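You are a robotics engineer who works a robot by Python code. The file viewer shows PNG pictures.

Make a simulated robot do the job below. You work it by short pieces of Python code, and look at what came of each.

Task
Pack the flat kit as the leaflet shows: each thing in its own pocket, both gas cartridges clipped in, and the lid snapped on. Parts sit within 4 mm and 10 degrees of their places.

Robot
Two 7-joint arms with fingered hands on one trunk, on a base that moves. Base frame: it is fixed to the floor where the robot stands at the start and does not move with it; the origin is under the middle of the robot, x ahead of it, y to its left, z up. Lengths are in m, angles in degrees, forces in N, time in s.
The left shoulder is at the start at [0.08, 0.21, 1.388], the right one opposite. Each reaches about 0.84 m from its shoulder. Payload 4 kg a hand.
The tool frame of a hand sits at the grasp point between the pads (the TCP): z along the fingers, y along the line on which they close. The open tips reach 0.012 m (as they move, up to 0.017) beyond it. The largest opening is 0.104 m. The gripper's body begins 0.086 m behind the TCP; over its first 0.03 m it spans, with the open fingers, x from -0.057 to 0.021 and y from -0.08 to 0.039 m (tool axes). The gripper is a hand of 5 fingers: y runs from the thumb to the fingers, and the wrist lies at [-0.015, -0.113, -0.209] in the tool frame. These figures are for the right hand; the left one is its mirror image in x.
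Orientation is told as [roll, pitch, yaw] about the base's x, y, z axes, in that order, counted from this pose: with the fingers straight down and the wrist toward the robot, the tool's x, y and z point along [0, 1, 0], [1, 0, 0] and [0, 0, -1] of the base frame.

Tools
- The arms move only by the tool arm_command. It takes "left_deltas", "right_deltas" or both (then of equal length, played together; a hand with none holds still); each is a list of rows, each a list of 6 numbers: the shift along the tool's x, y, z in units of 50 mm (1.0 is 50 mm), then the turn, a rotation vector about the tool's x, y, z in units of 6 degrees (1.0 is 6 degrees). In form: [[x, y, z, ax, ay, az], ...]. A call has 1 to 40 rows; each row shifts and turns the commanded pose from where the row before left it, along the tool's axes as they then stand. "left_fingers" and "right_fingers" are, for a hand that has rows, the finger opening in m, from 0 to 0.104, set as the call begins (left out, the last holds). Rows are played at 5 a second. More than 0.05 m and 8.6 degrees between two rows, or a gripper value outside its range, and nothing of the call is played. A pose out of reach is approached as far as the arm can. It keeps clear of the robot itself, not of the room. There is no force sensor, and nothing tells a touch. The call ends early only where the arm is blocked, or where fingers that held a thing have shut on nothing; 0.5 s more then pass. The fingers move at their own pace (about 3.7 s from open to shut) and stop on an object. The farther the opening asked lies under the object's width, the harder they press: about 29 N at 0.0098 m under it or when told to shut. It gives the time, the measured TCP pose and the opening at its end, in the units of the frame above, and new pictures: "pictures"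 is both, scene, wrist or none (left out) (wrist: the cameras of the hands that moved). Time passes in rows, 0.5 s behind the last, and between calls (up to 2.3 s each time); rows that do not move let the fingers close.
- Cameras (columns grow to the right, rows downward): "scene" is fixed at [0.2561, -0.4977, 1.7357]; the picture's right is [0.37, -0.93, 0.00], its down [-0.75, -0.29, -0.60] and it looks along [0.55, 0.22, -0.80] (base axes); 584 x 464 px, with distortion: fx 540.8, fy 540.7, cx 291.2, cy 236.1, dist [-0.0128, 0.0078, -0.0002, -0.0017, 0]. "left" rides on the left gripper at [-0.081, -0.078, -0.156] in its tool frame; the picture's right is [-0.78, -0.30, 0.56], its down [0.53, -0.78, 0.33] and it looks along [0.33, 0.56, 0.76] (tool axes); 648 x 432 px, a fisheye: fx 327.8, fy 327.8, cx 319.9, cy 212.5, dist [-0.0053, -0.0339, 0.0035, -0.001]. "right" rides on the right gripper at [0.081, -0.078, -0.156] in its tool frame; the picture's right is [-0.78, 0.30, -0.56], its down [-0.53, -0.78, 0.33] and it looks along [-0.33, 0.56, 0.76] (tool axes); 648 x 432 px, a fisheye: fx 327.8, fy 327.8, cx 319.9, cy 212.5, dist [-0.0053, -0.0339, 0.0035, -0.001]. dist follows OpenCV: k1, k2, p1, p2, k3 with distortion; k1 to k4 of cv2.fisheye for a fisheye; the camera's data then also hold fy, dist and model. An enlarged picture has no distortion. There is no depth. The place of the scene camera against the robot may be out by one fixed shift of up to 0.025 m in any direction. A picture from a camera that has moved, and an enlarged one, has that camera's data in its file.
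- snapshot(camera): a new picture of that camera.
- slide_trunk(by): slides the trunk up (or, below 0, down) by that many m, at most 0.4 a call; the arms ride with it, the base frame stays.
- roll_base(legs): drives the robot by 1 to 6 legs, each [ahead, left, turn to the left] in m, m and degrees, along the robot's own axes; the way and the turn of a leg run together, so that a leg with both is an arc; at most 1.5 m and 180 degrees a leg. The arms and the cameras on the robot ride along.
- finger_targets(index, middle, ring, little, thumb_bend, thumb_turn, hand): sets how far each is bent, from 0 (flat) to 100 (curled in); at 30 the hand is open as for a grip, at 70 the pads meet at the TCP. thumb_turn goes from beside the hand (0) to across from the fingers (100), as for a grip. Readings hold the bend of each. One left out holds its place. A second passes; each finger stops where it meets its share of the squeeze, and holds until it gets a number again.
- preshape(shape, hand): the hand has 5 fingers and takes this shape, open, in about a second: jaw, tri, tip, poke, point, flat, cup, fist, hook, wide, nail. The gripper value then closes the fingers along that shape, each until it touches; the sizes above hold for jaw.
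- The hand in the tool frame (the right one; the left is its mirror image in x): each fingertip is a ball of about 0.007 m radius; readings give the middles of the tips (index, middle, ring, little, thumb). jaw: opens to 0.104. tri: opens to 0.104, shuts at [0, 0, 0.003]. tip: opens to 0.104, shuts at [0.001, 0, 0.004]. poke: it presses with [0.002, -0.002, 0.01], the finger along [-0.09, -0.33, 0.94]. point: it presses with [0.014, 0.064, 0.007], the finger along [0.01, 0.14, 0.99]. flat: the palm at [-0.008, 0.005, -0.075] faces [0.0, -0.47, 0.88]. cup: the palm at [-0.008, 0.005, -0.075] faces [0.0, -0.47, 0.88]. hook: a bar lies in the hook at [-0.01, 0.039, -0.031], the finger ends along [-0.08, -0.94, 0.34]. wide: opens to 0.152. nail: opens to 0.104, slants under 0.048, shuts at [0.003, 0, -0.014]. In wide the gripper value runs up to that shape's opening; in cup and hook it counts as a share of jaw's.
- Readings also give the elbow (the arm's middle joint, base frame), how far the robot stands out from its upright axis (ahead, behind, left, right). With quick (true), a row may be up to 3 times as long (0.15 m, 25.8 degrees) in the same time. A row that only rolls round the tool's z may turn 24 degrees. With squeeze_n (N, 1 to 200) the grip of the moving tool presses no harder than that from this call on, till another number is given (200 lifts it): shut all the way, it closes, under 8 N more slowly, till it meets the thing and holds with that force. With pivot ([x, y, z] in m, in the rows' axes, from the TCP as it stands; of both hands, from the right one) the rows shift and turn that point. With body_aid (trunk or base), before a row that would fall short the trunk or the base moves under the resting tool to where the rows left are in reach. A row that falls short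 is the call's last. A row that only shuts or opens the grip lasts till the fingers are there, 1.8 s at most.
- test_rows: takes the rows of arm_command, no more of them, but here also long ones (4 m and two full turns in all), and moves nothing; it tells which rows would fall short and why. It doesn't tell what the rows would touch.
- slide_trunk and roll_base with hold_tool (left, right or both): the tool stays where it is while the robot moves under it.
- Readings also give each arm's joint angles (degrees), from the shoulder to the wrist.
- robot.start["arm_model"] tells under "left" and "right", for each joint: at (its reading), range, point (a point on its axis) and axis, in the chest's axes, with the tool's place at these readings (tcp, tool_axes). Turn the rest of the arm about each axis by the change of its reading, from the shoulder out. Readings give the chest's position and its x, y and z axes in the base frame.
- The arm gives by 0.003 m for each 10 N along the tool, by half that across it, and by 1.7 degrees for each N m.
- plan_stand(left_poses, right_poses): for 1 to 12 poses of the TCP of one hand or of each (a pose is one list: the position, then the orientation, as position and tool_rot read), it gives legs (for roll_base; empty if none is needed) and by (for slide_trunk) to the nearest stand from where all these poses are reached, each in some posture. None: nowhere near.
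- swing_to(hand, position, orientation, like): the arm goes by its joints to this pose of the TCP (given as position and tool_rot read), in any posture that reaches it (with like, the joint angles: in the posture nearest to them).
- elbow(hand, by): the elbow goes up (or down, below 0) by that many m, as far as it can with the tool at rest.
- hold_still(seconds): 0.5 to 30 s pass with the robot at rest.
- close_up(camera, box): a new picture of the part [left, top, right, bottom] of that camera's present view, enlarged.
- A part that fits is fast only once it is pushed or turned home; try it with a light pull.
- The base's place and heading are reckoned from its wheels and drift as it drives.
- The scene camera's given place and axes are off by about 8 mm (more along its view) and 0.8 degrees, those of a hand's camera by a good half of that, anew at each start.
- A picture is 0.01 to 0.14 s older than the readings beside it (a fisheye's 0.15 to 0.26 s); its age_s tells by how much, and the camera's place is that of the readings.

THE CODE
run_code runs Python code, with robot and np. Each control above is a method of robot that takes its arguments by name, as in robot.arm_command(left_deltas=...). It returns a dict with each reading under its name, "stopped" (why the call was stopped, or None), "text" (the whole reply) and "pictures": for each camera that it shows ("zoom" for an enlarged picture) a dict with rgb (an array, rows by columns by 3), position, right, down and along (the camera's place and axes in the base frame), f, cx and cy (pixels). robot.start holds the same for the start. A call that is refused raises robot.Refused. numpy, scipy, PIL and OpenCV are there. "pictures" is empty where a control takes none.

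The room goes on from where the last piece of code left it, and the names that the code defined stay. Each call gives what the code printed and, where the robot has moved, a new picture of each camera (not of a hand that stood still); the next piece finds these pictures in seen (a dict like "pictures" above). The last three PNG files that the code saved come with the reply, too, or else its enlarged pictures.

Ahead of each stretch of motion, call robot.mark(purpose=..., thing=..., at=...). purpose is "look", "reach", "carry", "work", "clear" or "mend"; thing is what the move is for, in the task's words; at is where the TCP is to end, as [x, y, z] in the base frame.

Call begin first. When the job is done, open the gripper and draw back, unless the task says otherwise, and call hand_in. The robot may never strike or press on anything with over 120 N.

Request:
begin()

```text
The code runs in /workdir/runs/start0.
time_s: 0.0
left_position: [0.5889, -0.0134, 1.1486]
left_tool_rot: [0.1, 0.0, 0.0]
left_width: 0.1036
left_shape: jaw
left_bend: [30.0, 30.0, 30.0, 30.0, 30.0, 97.0]
left_fingertips: [[-0.0055, 0.0583, 0.0032], [0.0108, 0.0592, 0.0042], [0.028, 0.0598, 0.0], [0.0433, 0.0568, -0.0184], [0.0007, -0.0593, 0.0021]]
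left_joint angles: [-23.3, 48.1, -7.2, 76.9, -12.0, -91.8, 25.8]
left_elbow: [0.2734, 0.1289, 1.1733]
right_position: [0.3219, -0.3741, 1.1208]
right_tool_rot: [0.1, 0.0, -0.1]
right_width: 0.1037
right_shape: jaw
right_bend: [30.0, 30.0, 30.0, 30.0, 30.0, 97.0]
right_fingertips: [[0.0058, 0.0581, 0.0043], [-0.0104, 0.0587, 0.0039], [-0.0273, 0.059, 0.0], [-0.0432, 0.0576, -0.0191], [-0.001, -0.0581, 0.002]]
right_joint angles: [41.6, 11.6, 14.6, 128.3, 30.1, -114.0, -37.7]
right_elbow: [0.1144, -0.2335, 1.0912]
trunk travel left (down, up): [-0.763, 0.077]
robot x, y, heading: [-0.0042, -0.0052, 0.2]
stands out: [0.665, 0.27, 0.294, 0.44]
chest position: [0.0035, -0.0015, 1.388]
chest axes: [[1.0, 0.0, -0.0022], [0.0, 1.0, 0.001], [0.0022, -0.001, 1.0]]
at 0 s; pictures: scene, right, left
```

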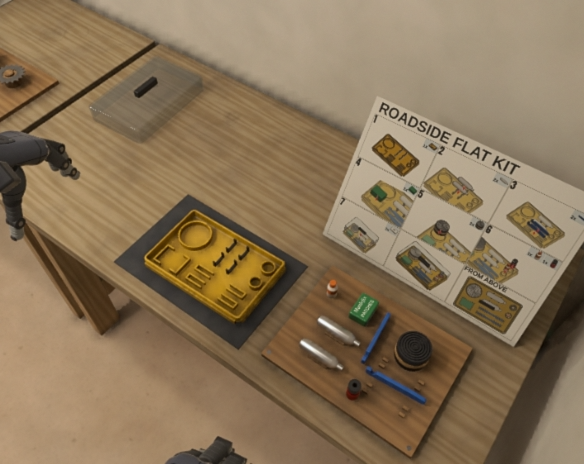

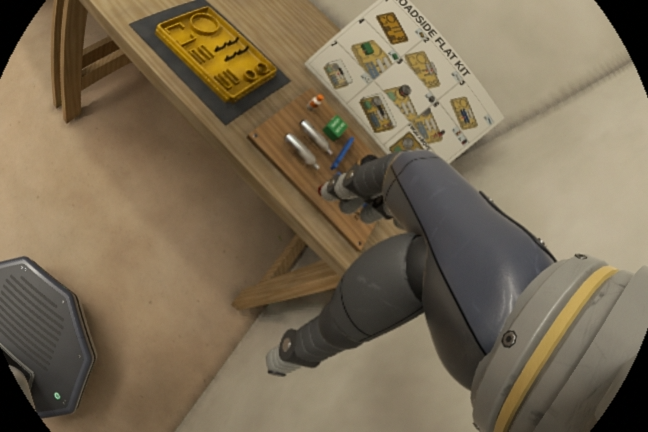

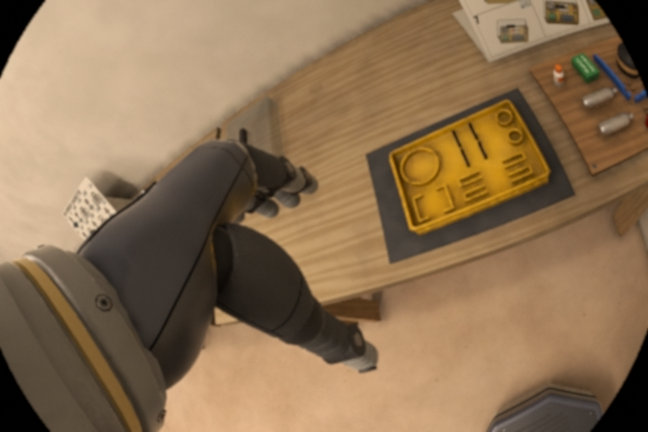

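```python
from PIL import Image
import json
print(robot.start.keys())
print(robot.start['arm_model'])
for k,v in robot.start['pictures'].items():
    print(k,{a:b for a,b in v.items() if a!='rgb'})
r=robot.close_up(camera='scene',box=[320,90,584,350])
z=r['pictures']['zoom'];print({a:b for a,b in z.items() if a!='rgb'}, z['rgb'].shape)
print(r['text'])
```

```text
dict_keys(['stopped', 'text', 'time_s', 'left_position', 'left_tool_rot', 'left_width', 'left_shape', 'left_bend', 'left_fingertips', 'left_joint angles', 'left_elbow', 'right_position', 'right_tool_rot', 'right_width', 'right_shape', 'right_bend', 'right_fingertips', 'right_joint angles', 'right_elbow', 'trunk travel left (down, up)', 'robot x, y, heading', 'stands out', 'chest position', 'chest axes', 'pictures', 'arm_model'])
{'left': {'at': [-23.32, 48.06, -7.24, 76.92, -12.04, -91.81, 25.8], 'range': [[-107.0, 107.0], [-66.0, 124.0], [-147.0, 147.0], [2.0, 147.0], [-164.0, 164.0], [-115.0, 115.0], [-172.0, 172.0]], 'point': [[0.0767, 0.2114, 0.0701], [0.0769, 0.2113, 0.0001], [0.1385, 0.1848, -0.0599], [0.2711, 0.1304, -0.2147], [0.3273, 0.0927, -0.1437], [0.4697, 0.0041, -0.0275], [0.512, 0.004, -0.0832]], 'axis': [[-0.0022, 0.001, 1.0], [-0.3958, -0.9183, 0.0], [-0.6846, 0.2951, 0.6665], [-0.4698, -0.8778, -0.094], [-0.6978, 0.4344, -0.5695], [-0.3467, -0.9006, -0.2622], [-0.6045, 0.0007, 0.7966]], 'slides': [False, False, False, False, False, False, False], 'tcp': [0.5838, -0.0111, -0.2363], 'tool_axes': [[-0.0001, 1.0, -0.001], [1.0, 0.0001, 0.0033], [0.0033, -0.001, -1.0]]}, 'right': {'at': [41.56, 11.64, 14.58, 128.28, 30.06, -113.97, -37.66], 'range': [[-107.0, 107.0], [-66.0, 124.0], [-147.0, 147.0], [2.0, 147.0], [-164.0, 164.0], [-115.0, 115.0], [-172.0, 172.0]], 'point': [[0.0767, -0.2086, 0.0705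], [0.0769, -0.2087, 0.0005], [0.0907, -0.2208, -0.0876], [0.112, -0.2328, -0.2972], [0.1346, -0.2741, -0.2111], [0.202, -0.3879, -0.0558], [0.2443, -0.3879, -0.1116]], 'axis': [[0.0022, -0.001, -1.0], [-0.6634, -0.7483, -0.0008], [0.1532, -0.1348, -0.979], [-0.8264, -0.5607, -0.0521], [0.3304, -0.5578, 0.7614], [-0.4869, -0.7918, -0.3688], [0.6045, -0.0008, -0.7966]], 'slides': [False, False, False, False, False, False, False], 'tcp': [0.3162, -0.373, -0.2647], 'tool_axes': [[0.0003, 1.0, -0.0007], [1.0, -0.0003, 0.0034], [0.0034, -0.0007, -1.0]]}}
scene {'position': array([ 0.2561, -0.4977,  1.7357]), 'right': array([ 0.3662, -0.9305,  0.    ]), 'down': array([-0.7477, -0.2942, -0.5954]), 'along': array([ 0.554 ,  0.218 , -0.8035]), 'f': 540.8, 'cx': 291.2, 'cy': 236.1, 'fy': 540.7, 'dist': array([-0.0128,  0.0078, -0.0002, -0.0017,  0.    ]), 'model': 'radial', 'age_s': 0.09}
right {'position': array([ 0.2432, -0.2942,  1.2774]), 'right': array([ 0.2971, -0.7771,  0.5548]), 'down': array([-0.7782, -0.5338, -0.3309]), 'along': array([ 0.5533, -0.3336, -0.7633]), 'f': 327.8, 'cx': 319.9, 'cy': 212.5, 'fy': 327.8, 'dist': array([-0.0053, -0.0339,  0.0035, -0.001 ]), 'model': 'fisheye', 'age_s': 0.181}
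left {'position': array([ 0.5122, -0.0946,  1.3064]), 'right': array([-0.2967, -0.7756, -0.5571]), 'down': array([-0.7768,  0.5353, -0.3317]), 'along': array([ 0.5555,  0.3343, -0.7613]), 'f': 327.8, 'cx': 319.9, 'cy': 212.5, 'fy': 327.8, 'dist': array([-0.0053, -0.0339,  0.0035, -0.001 ]), 'model': 'fisheye', 'age_s': 0.176}
{'position': array([ 0.2561, -0.4977,  1.7357]), 'right': array([ 0.3662, -0.9305,  0.    ]), 'down': array([-0.7477, -0.2942, -0.5954]), 'along': array([ 0.554 ,  0.218 , -0.8035]), 'f': 955.9, 'cx': 51.3, 'cy': 259.5, 'age_s': 0.09} (462, 584, 3)
1.77 times; it has an f, cx and cy of its own
at 0 s; pictures: 002_zoom.png
```

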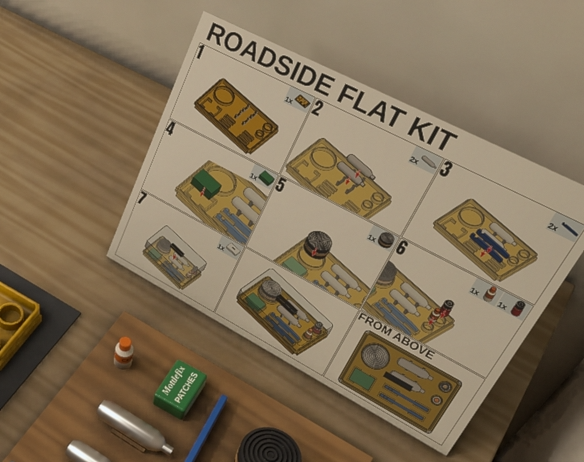

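```python
def zoom(cam,box,name=None,scale=1):
    r=robot.close_up(camera=cam,box=box)
    z=r['pictures']['zoom']
    if name:
        im=Image.fromarray(z['rgb'])
        if scale!=1: im=im.resize((int(im.width*scale),int(im.height*scale)),Image.LANCZOS)
        im.save(name)
    return z
Z={}
Z['top']=zoom('scene',[440,262,538,340],'a.png',1.7)
Z['2']=zoom('scene',[410,143,508,221],'b.png',1.7)
Z['3']=zoom('scene',[486,180,584,258],'c.png',1.7)
```

```text
at 0 s; pictures: a.png, b.png, c.png
```

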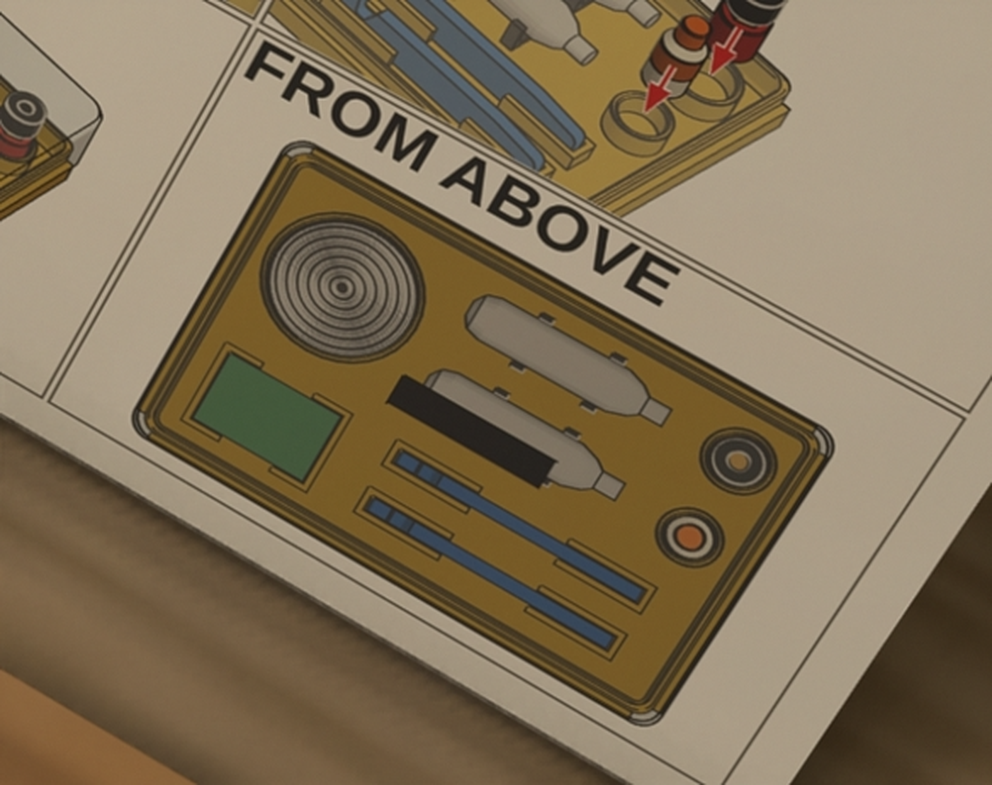

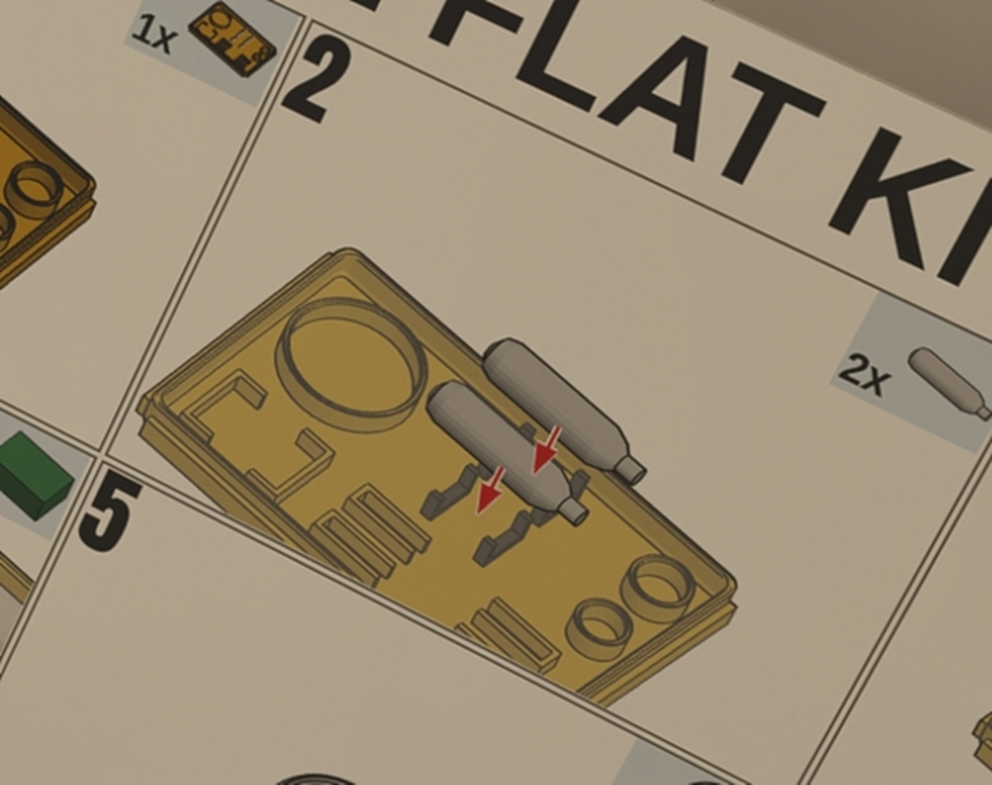

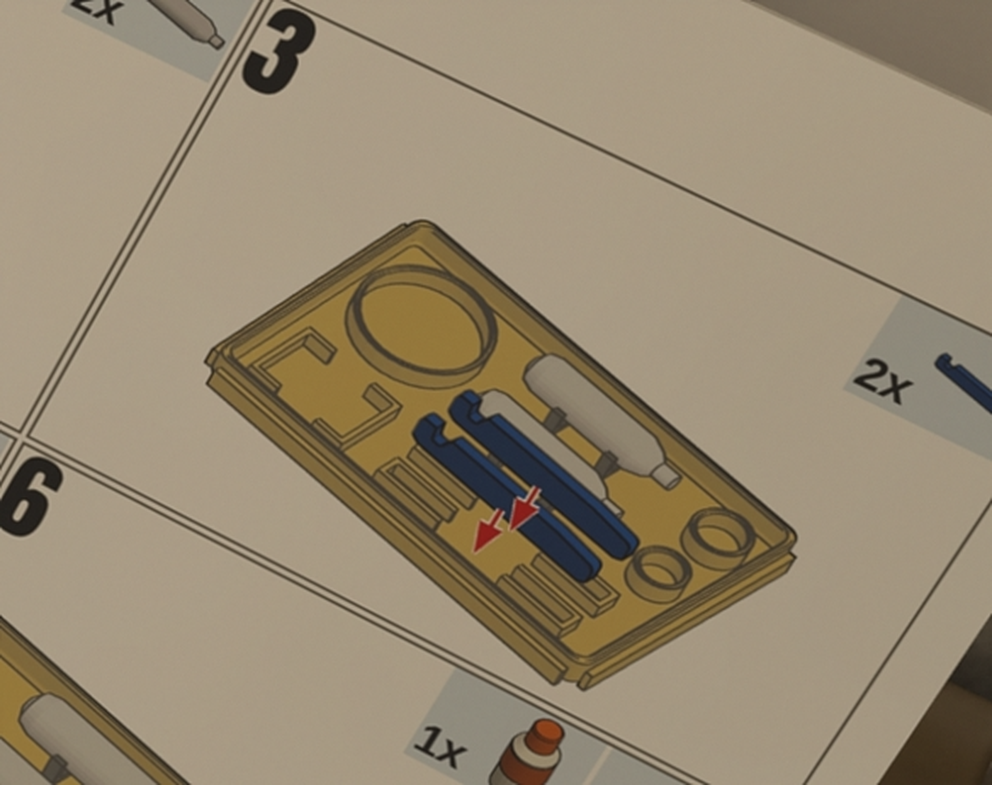

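```python
Z['4']=zoom('scene',[340,155,438,233],'a.png',1.7)
Z['5']=zoom('scene',[395,195,493,273],'b.png',1.7)
Z['6']=zoom('scene',[465,220,563,298],'c.png',1.7)
```

```text
at 0 s; pictures: a.png, b.png, c.png
```

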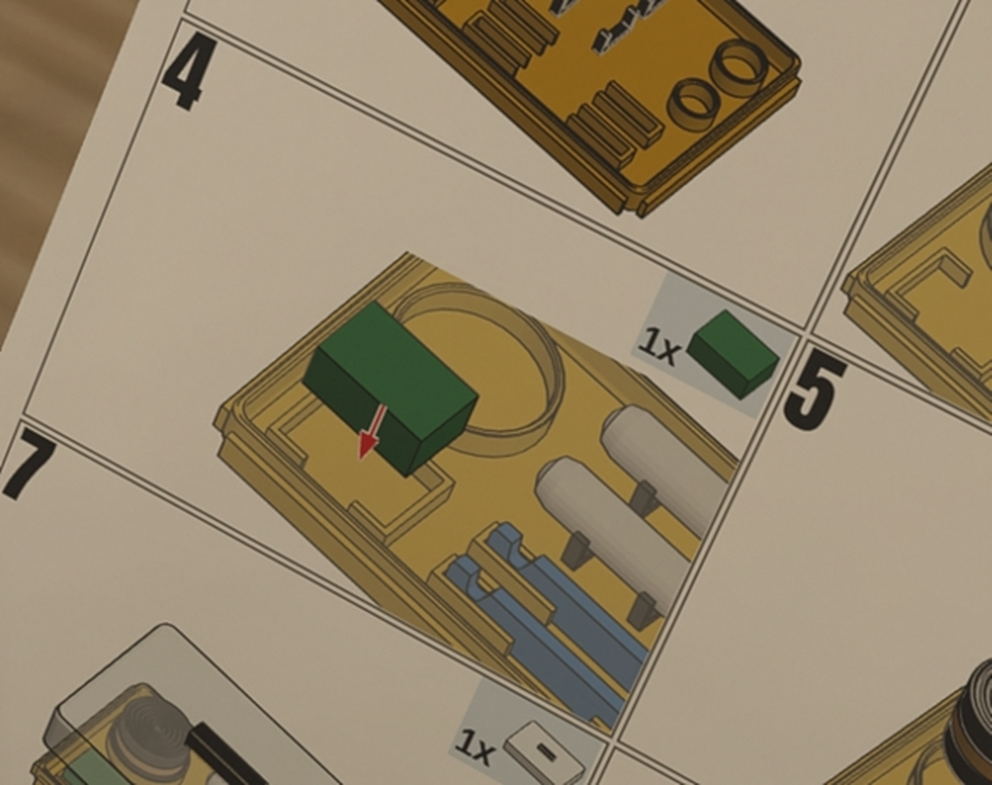

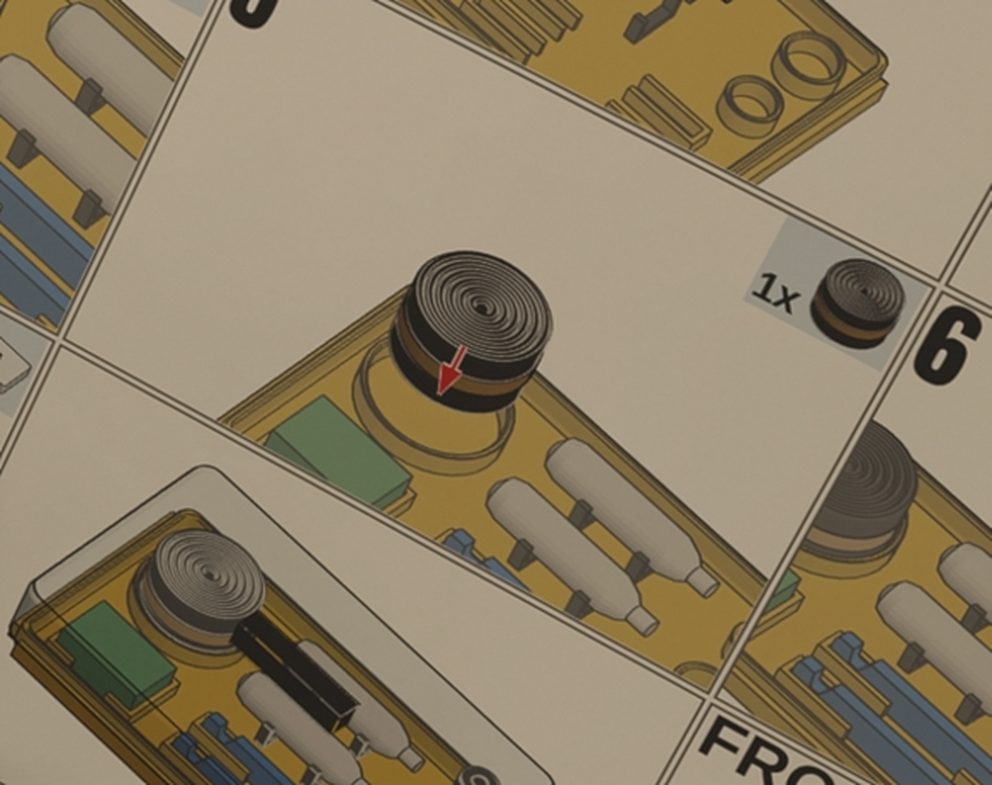

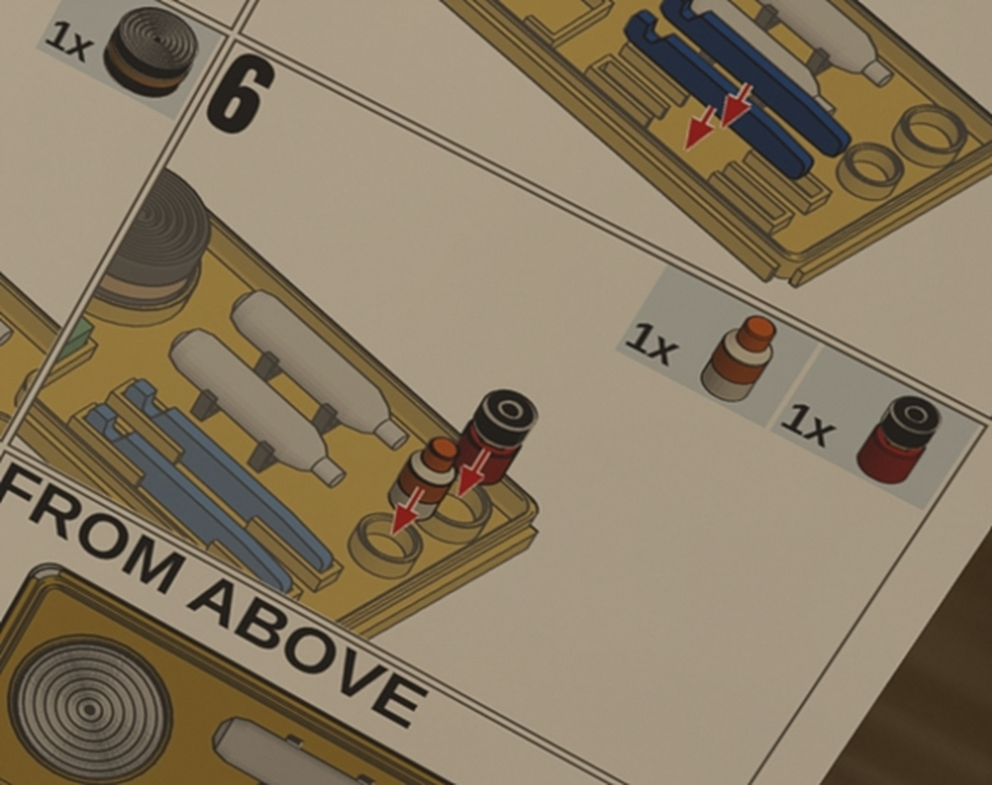

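```python
Z['7']=zoom('scene',[325,195,465,305],'a.png',1.7)
Z['tray']=zoom('scene',[135,200,295,330],'b.png',2)
Z['board']=zoom('scene',[270,275,470,435],'c.png',2)
```

```text
at 0 s; pictures: a.png, b.png, c.png
```

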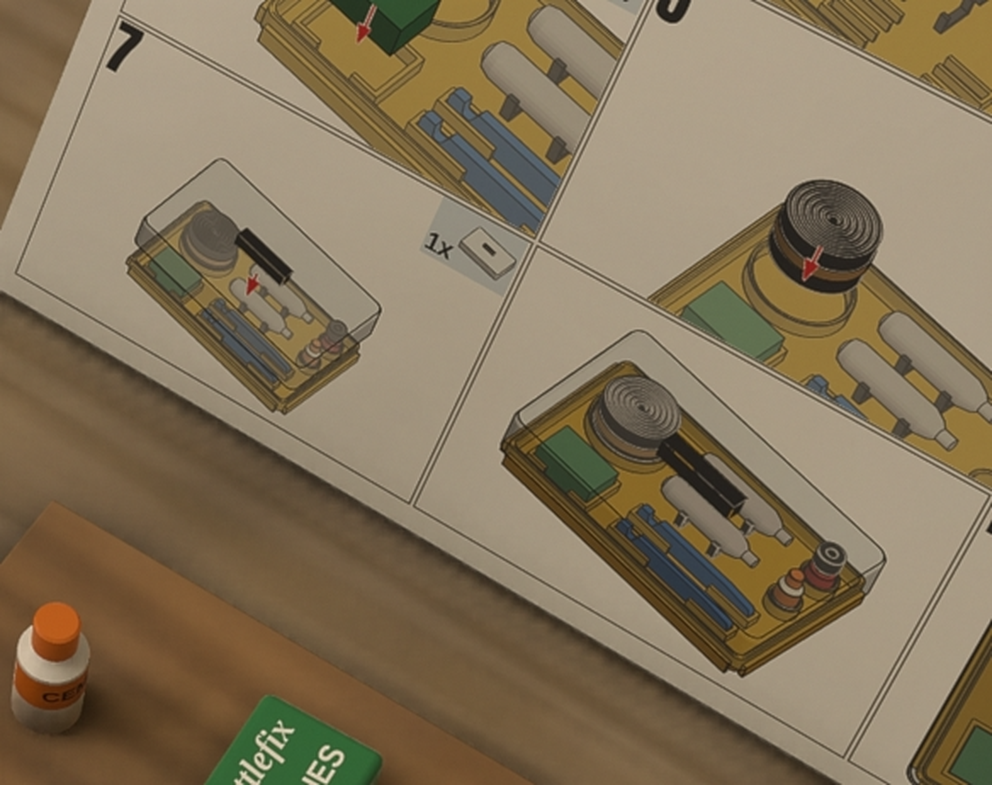

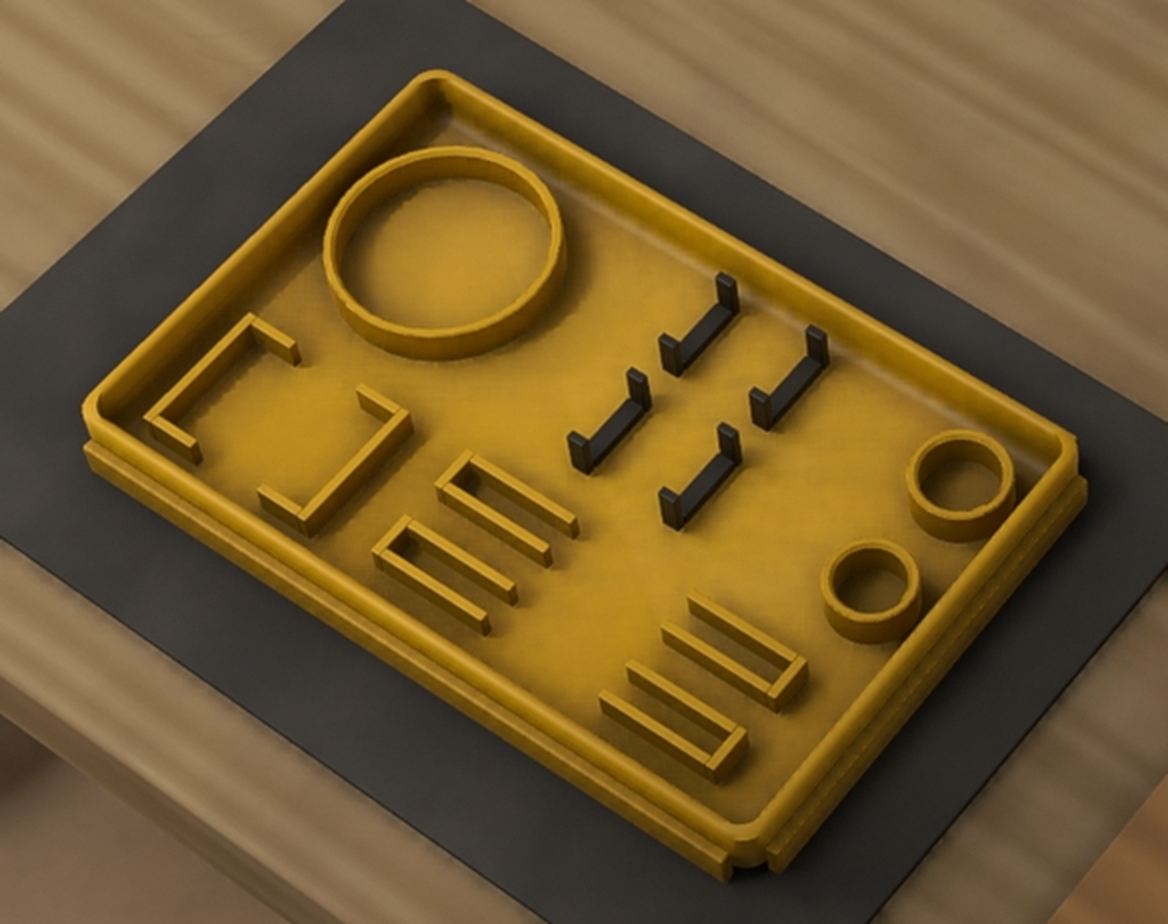

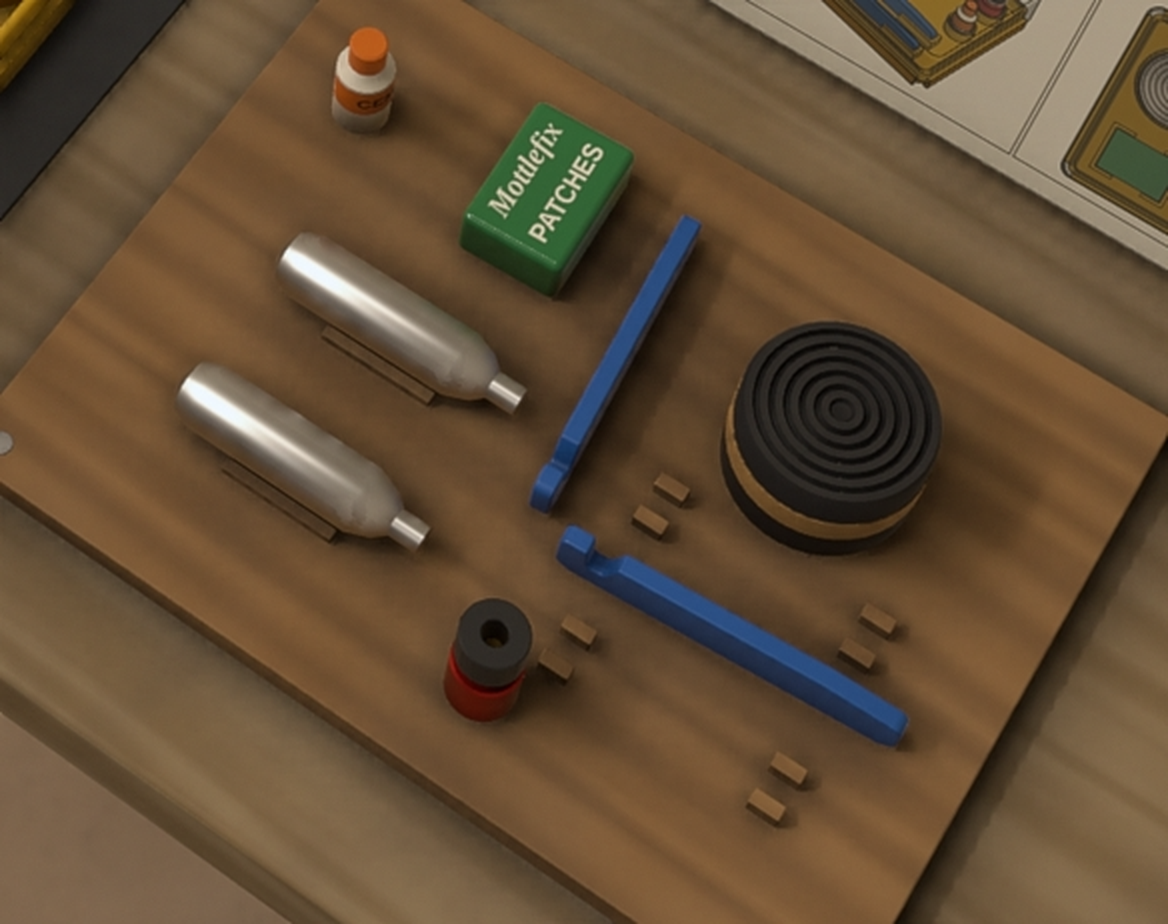

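```python
Z['Ltray']=zoom('left',[375,80,565,240],'a.png',2)
Z['Rtray']=zoom('right',[145,0,295,110],'b.png',2)
Z['lid']=zoom('scene',[75,45,215,155],'c.png',2)
for k in ['Ltray','Rtray','lid']: print({a:b for a,b in Z[k].items() if a!='rgb'},Z[k]['rgb'].shape)
```

```text
{'position': array([ 0.5122, -0.0946,  1.3064]), 'right': array([-0.2967, -0.7756, -0.5571]), 'down': array([-0.7768,  0.5353, -0.3317]), 'along': array([ 0.5555,  0.3343, -0.7613]), 'f': 744.2, 'cx': -126.9, 'cy': 493.6, 'age_s': 0.176} (648, 648, 3)
{'position': array([ 0.2432, -0.2942,  1.2774]), 'right': array([ 0.2971, -0.7771,  0.5548]), 'down': array([-0.7782, -0.5338, -0.3309]), 'along': array([ 0.5533, -0.3336, -0.7633]), 'f': 988.0, 'cx': 725.5, 'cy': 925.1, 'age_s': 0.181} (648, 648, 3)
{'position': array([ 0.2561, -0.4977,  1.7357]), 'right': array([ 0.3662, -0.9305,  0.    ]), 'down': array([-0.7477, -0.2942, -0.5954]), 'along': array([ 0.554 ,  0.218 , -0.8035]), 'f': 2253.6, 'cx': 901.3, 'cy': 798.7, 'age_s': 0.09} (462, 584, 3)
at 0 s; pictures: a.png, b.png, c.png
```

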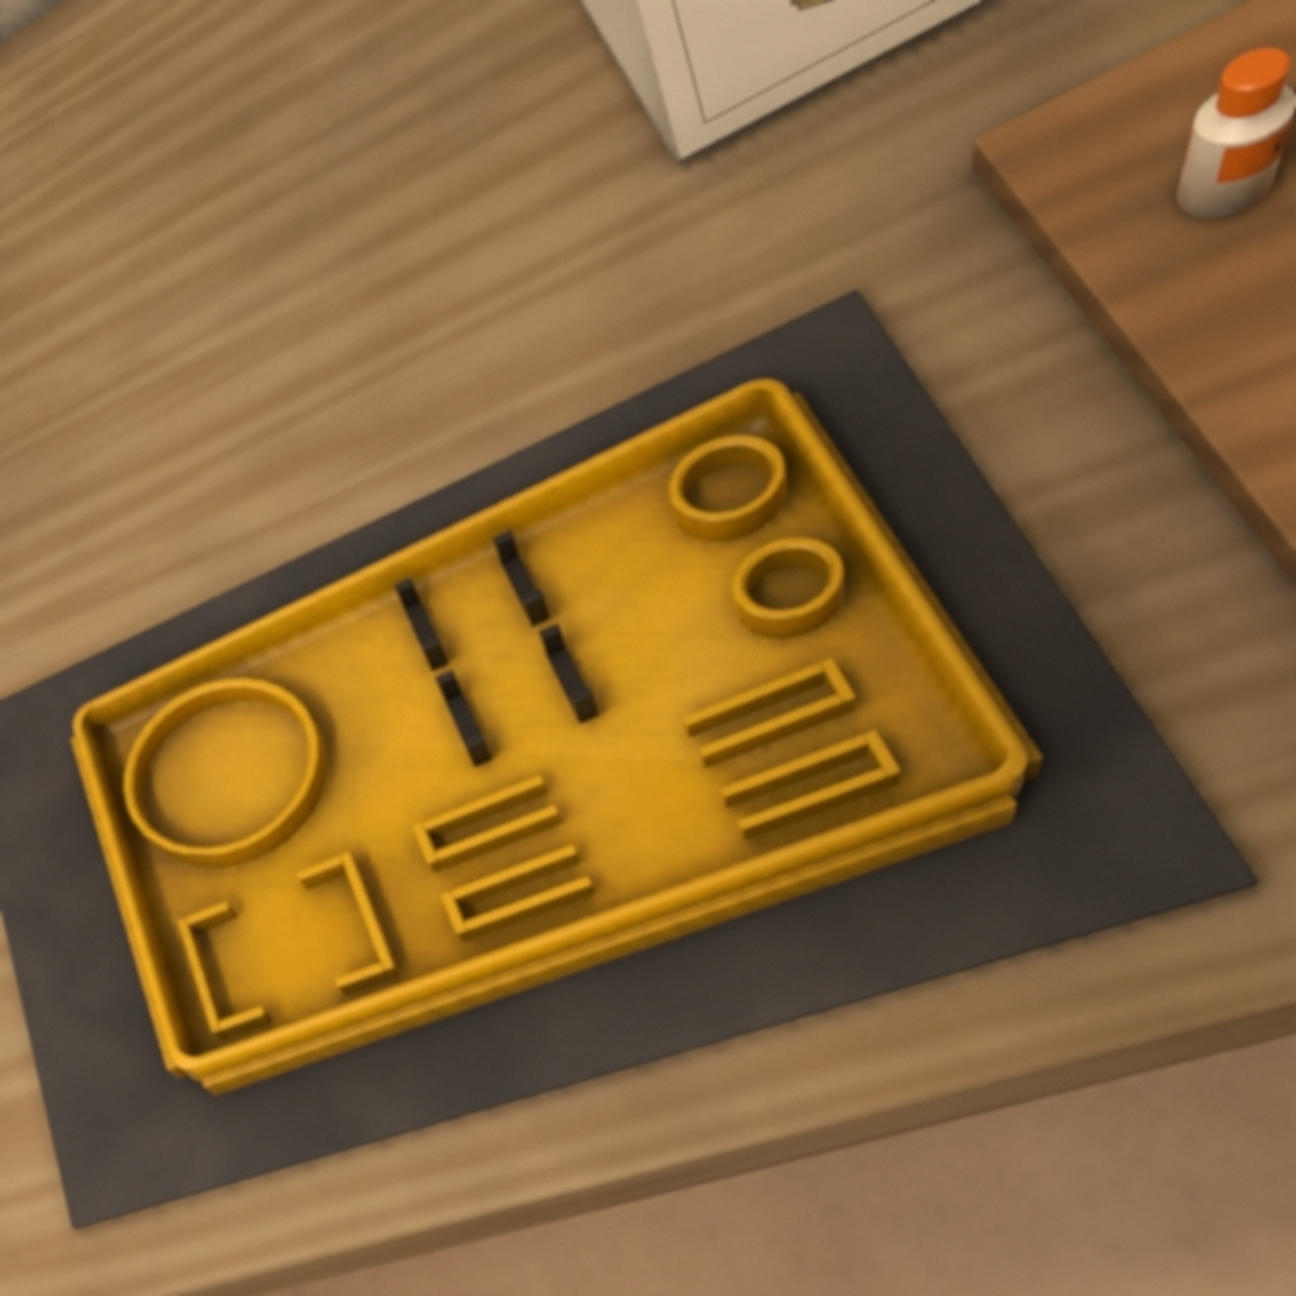

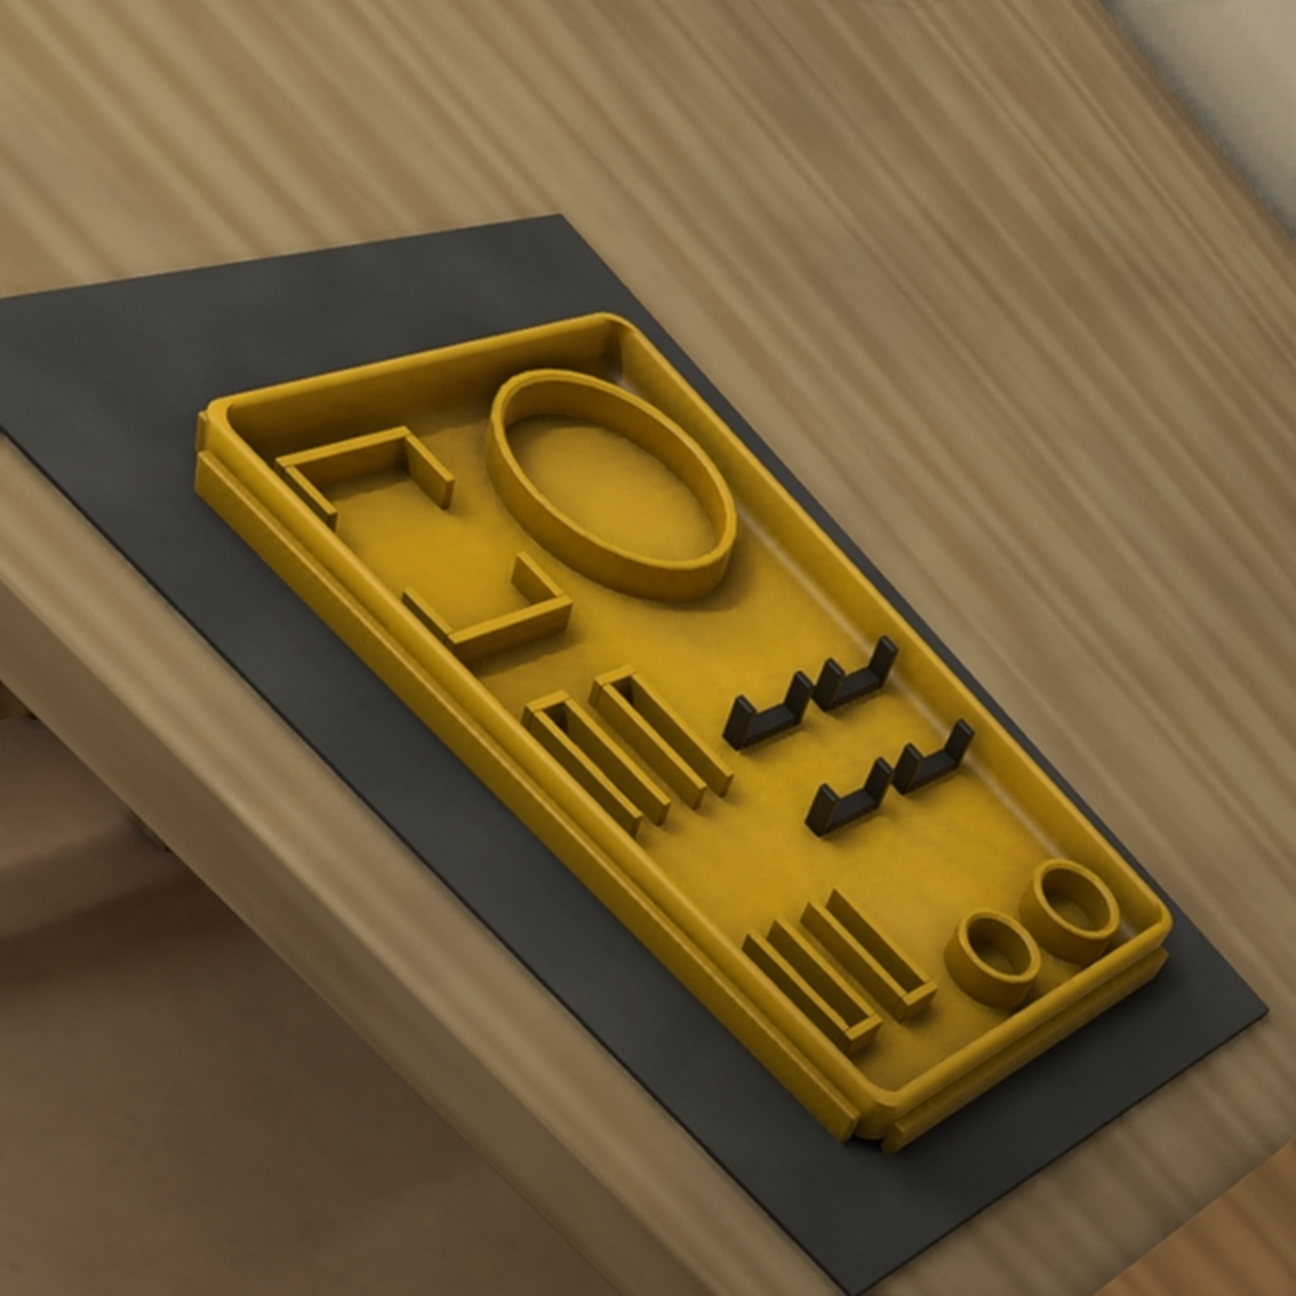

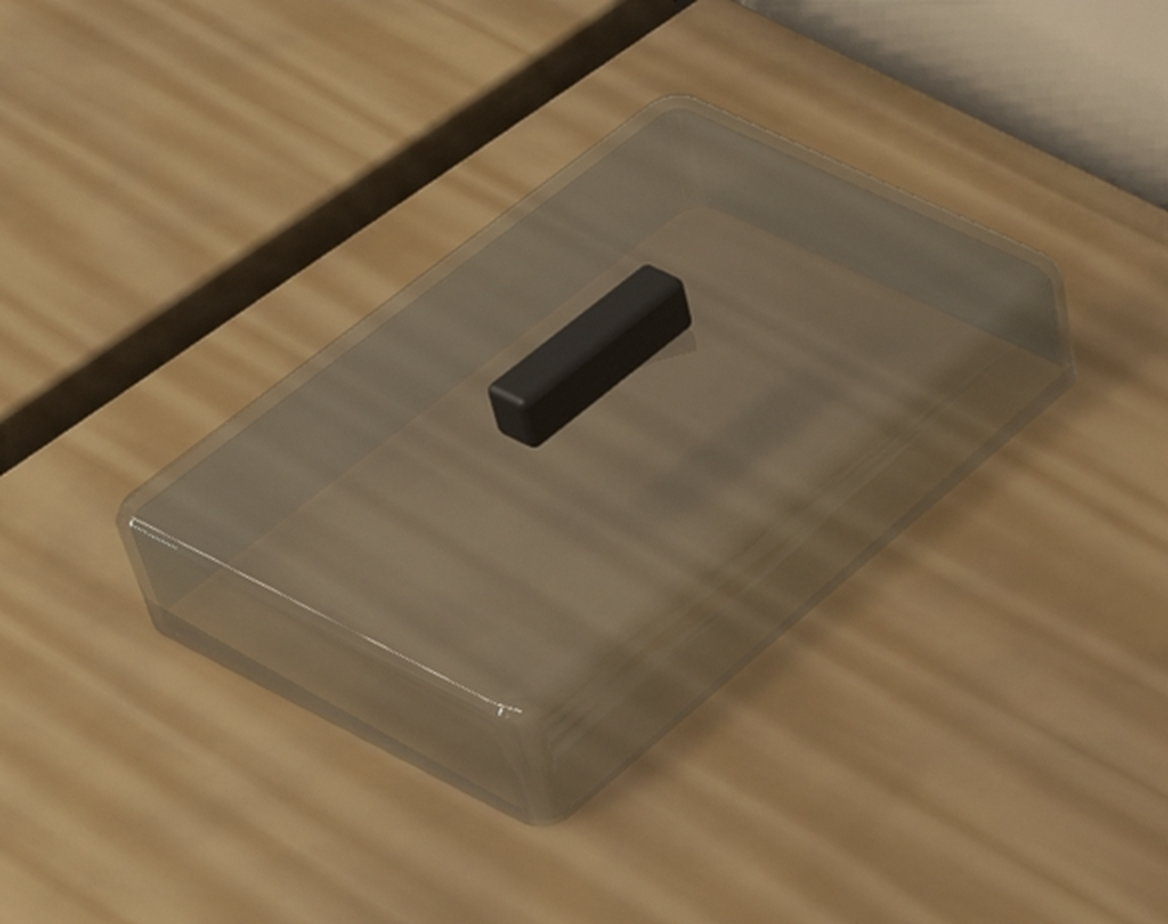

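```python
import cv2
from scipy.spatial.transform import Rotation as Rot
from scipy.optimize import least_squares
np.set_printoptions(precision=4,suppress=True,linewidth=160)
def camR(c):
    M=np.array([c['right'],c['down'],c['along']]).T
    U,S,Vt=np.linalg.svd(M);return U@Vt
def pixdir(c,u,v):
    if c.get('model')=='fisheye':
        K=np.array([[c['f'],0,c['cx']],[0,c['fy'],c['cy']],[0,0,1.]])
        p=cv2.fisheye.undistortPoints(np.array([[[u,v]]],float),K,np.array(c['dist'],float))[0,0]
        d=np.array([p[0],p[1],1])
    elif c.get('model')=='radial':
        K=np.array([[c['f'],0,c['cx']],[0,c['fy'],c['cy']],[0,0,1.]])
        p=cv2.undistortPoints(np.array([[[u,v]]],float),K,np.array(c['dist'],float))[0,0]
        d=np.array([p[0],p[1],1])
    else: d=np.array([(u-c['cx'])/c['f'],(v-c['cy'])/c['f'],1])
    return d/np.linalg.norm(d)
def ray0(c,u,v): return np.array(c['position']),camR(c)@pixdir(c,u,v)
def tri(rays):
    A=np.zeros((3,3));b=np.zeros(3)
    for o,d in rays:
        P=np.eye(3)-np.outer(d,d);A+=P;b+=P@o
    p=np.linalg.solve(A,b)
    return p,[np.linalg.norm(np.cross(p-o,d)) for o,d in rays]
def s2(p,s=2): return ((p[0]+.5)/s-.5,(p[1]+.5)/s-.5)
pts={'pbox_farleft':((250,312),(181,918),(406,425)),
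'pbox_farright':((411,412),(350,852),(572,599)),
'lev2_farright':((807,660),(834,660),(936,988)),
'ring_infl':((960,473),(728,478),(1076,897)),
'ring_tube':((443,241),(225,768),(613,470))}
for k,(a,b,c) in pts.items():
    rs=[ray0(Z['tray'],*s2(a)),ray0(Z['Ltray'],*s2(b)),ray0(Z['Rtray'],*s2(c))]
    print(k,*tri(rs), tri(rs[1:]))
Z['Lboard']=zoom('left',[520,30,648,180],'a.png',2)
Z['Rboard']=zoom('right',[245,75,385,200],'b.png',2)
```

```text
pbox_farleft [ 0.7572 -0.0457  0.8501] [np.float64(0.011188205057649116), np.float64(0.010839038871258306), np.float64(0.009429455508171716)] (array([ 0.7715, -0.0461,  0.8313]), [np.float64(0.006868666973454076), np.float64(0.006868666973454096)])
pbox_farright [ 0.7444 -0.1018  0.8497] [np.float64(0.009399696129376616), np.float64(0.010465474867467012), np.float64(0.008897285053314925)] (array([ 0.7577, -0.1036,  0.8324]), [np.float64(0.006918521547796836), np.float64(0.006918521547796673)])
lev2_farright [ 0.7147 -0.2341  0.8479] [np.float64(0.007584502312640399), np.float64(0.01138663529142153), np.float64(0.008880296424319985)] (array([ 0.7272, -0.2396,  0.8319]), [np.float64(0.007865355637912855), np.float64(0.007865355637913051)])
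ring_infl [ 0.7815 -0.249   0.8515] [np.float64(0.0065582097660166405), np.float64(0.010808578853046062), np.float64(0.009127018620491303)] (array([ 0.7953, -0.2545,  0.8363]), [np.float64(0.008050471223007519), np.float64(0.008050471223007349)])
ring_tube [ 0.7969 -0.0842  0.852 ] [np.float64(0.009737869897818384), np.float64(0.010148309066696792), np.float64(0.009730795745485252)] (array([ 0.8099, -0.0859,  0.8355]), [np.float64(0.007482158597265752), np.float64(0.007482158597265744)])
at 0 s; pictures: a.png, b.png
```

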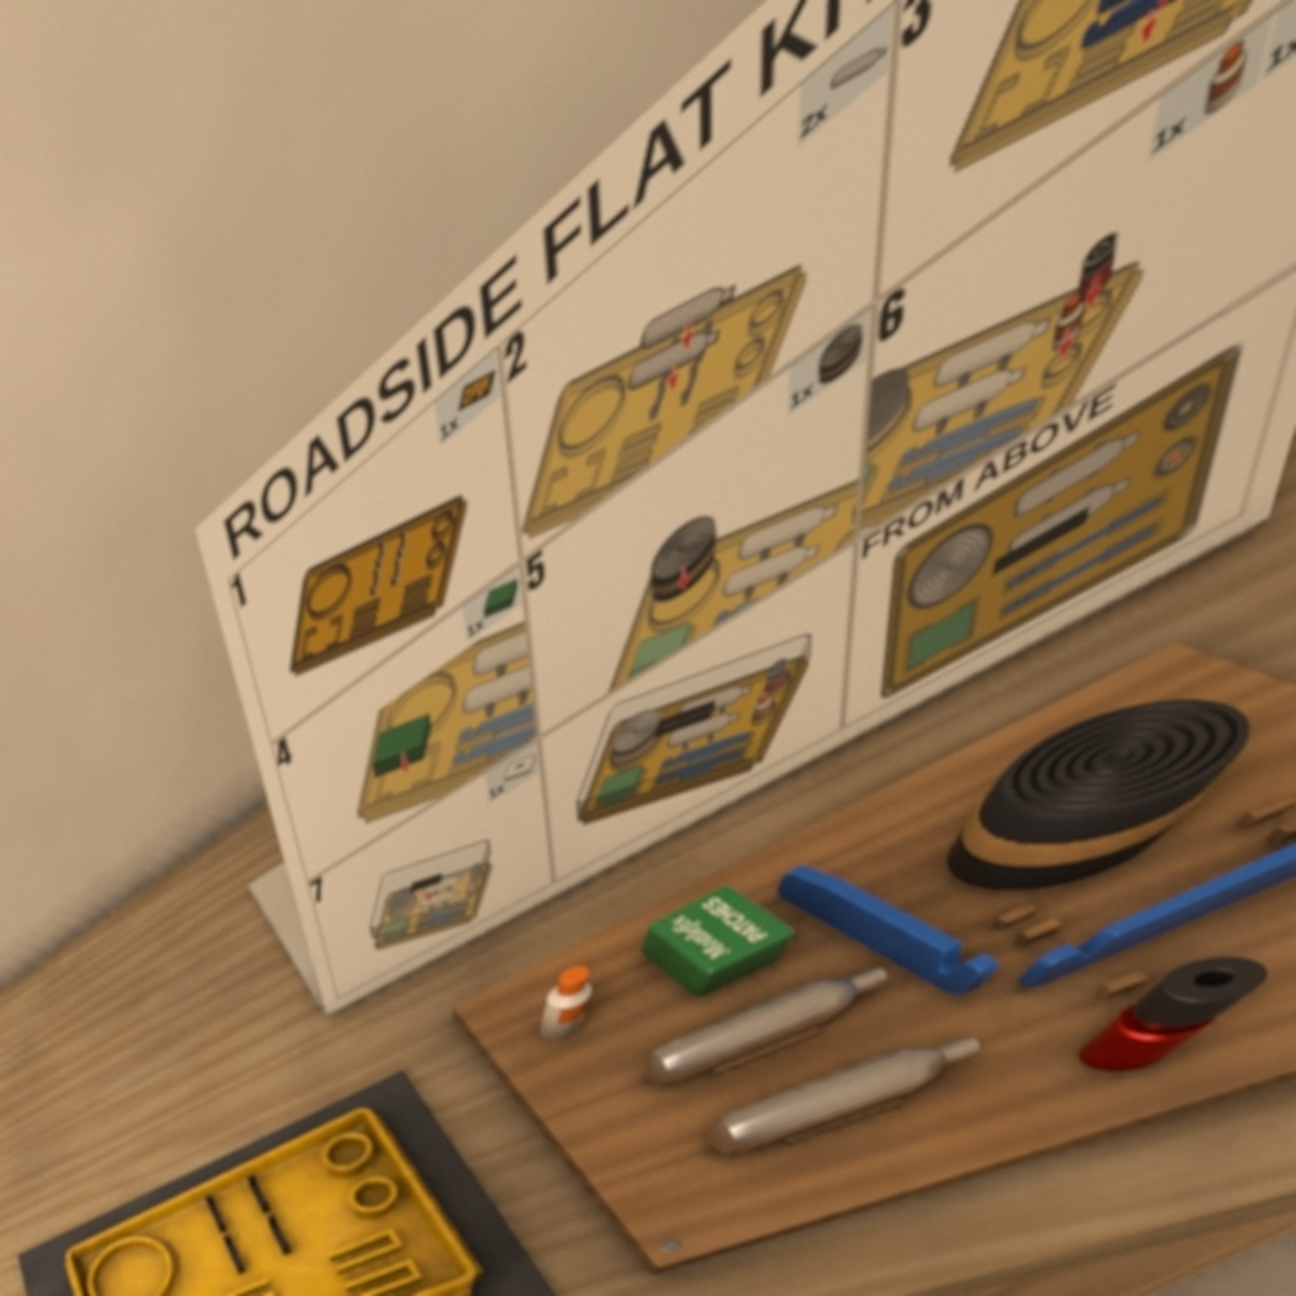

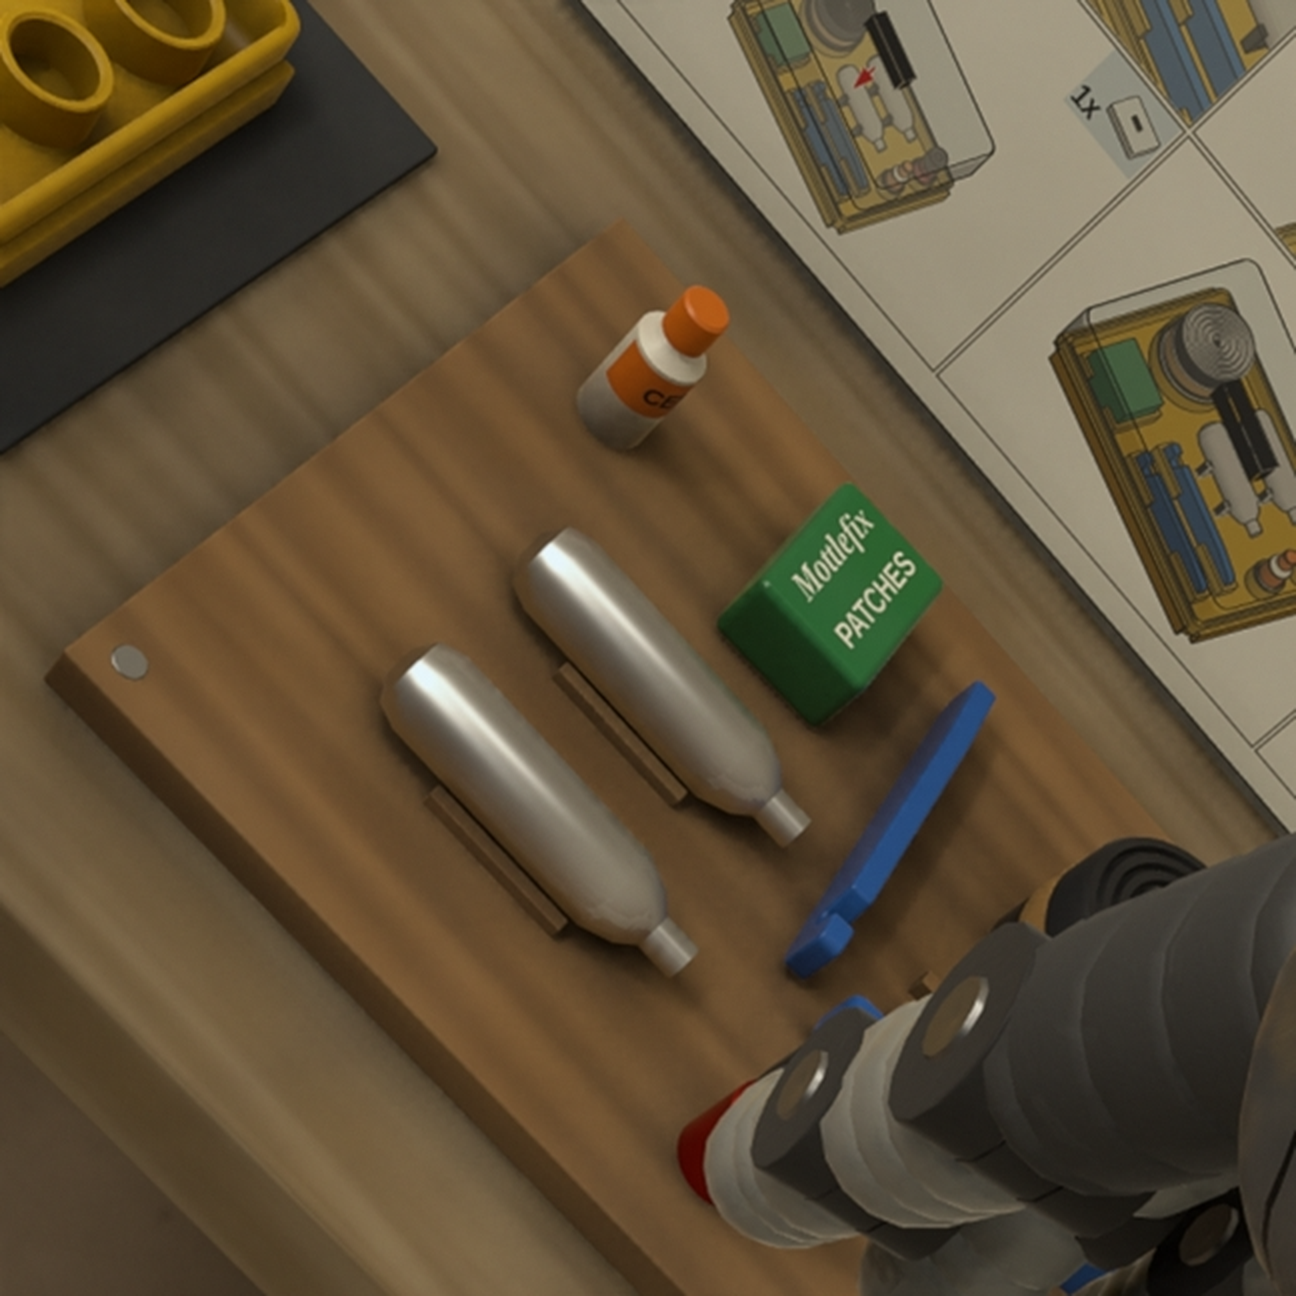

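```python
S0=robot.start['pictures']
Z['S0']=S0['scene'];Z['R0']=S0['right'];Z['L0']=S0['left']
Z['mat']=zoom('scene',[105,185,315,355],'a.png',2)
Z['board2']=zoom('scene',[250,255,490,464],'b.png',2)
Z['leaf']=zoom('scene',[310,90,584,355],'c.png',2)
```

```text
at 0 s; pictures: a.png, b.png, c.png
```

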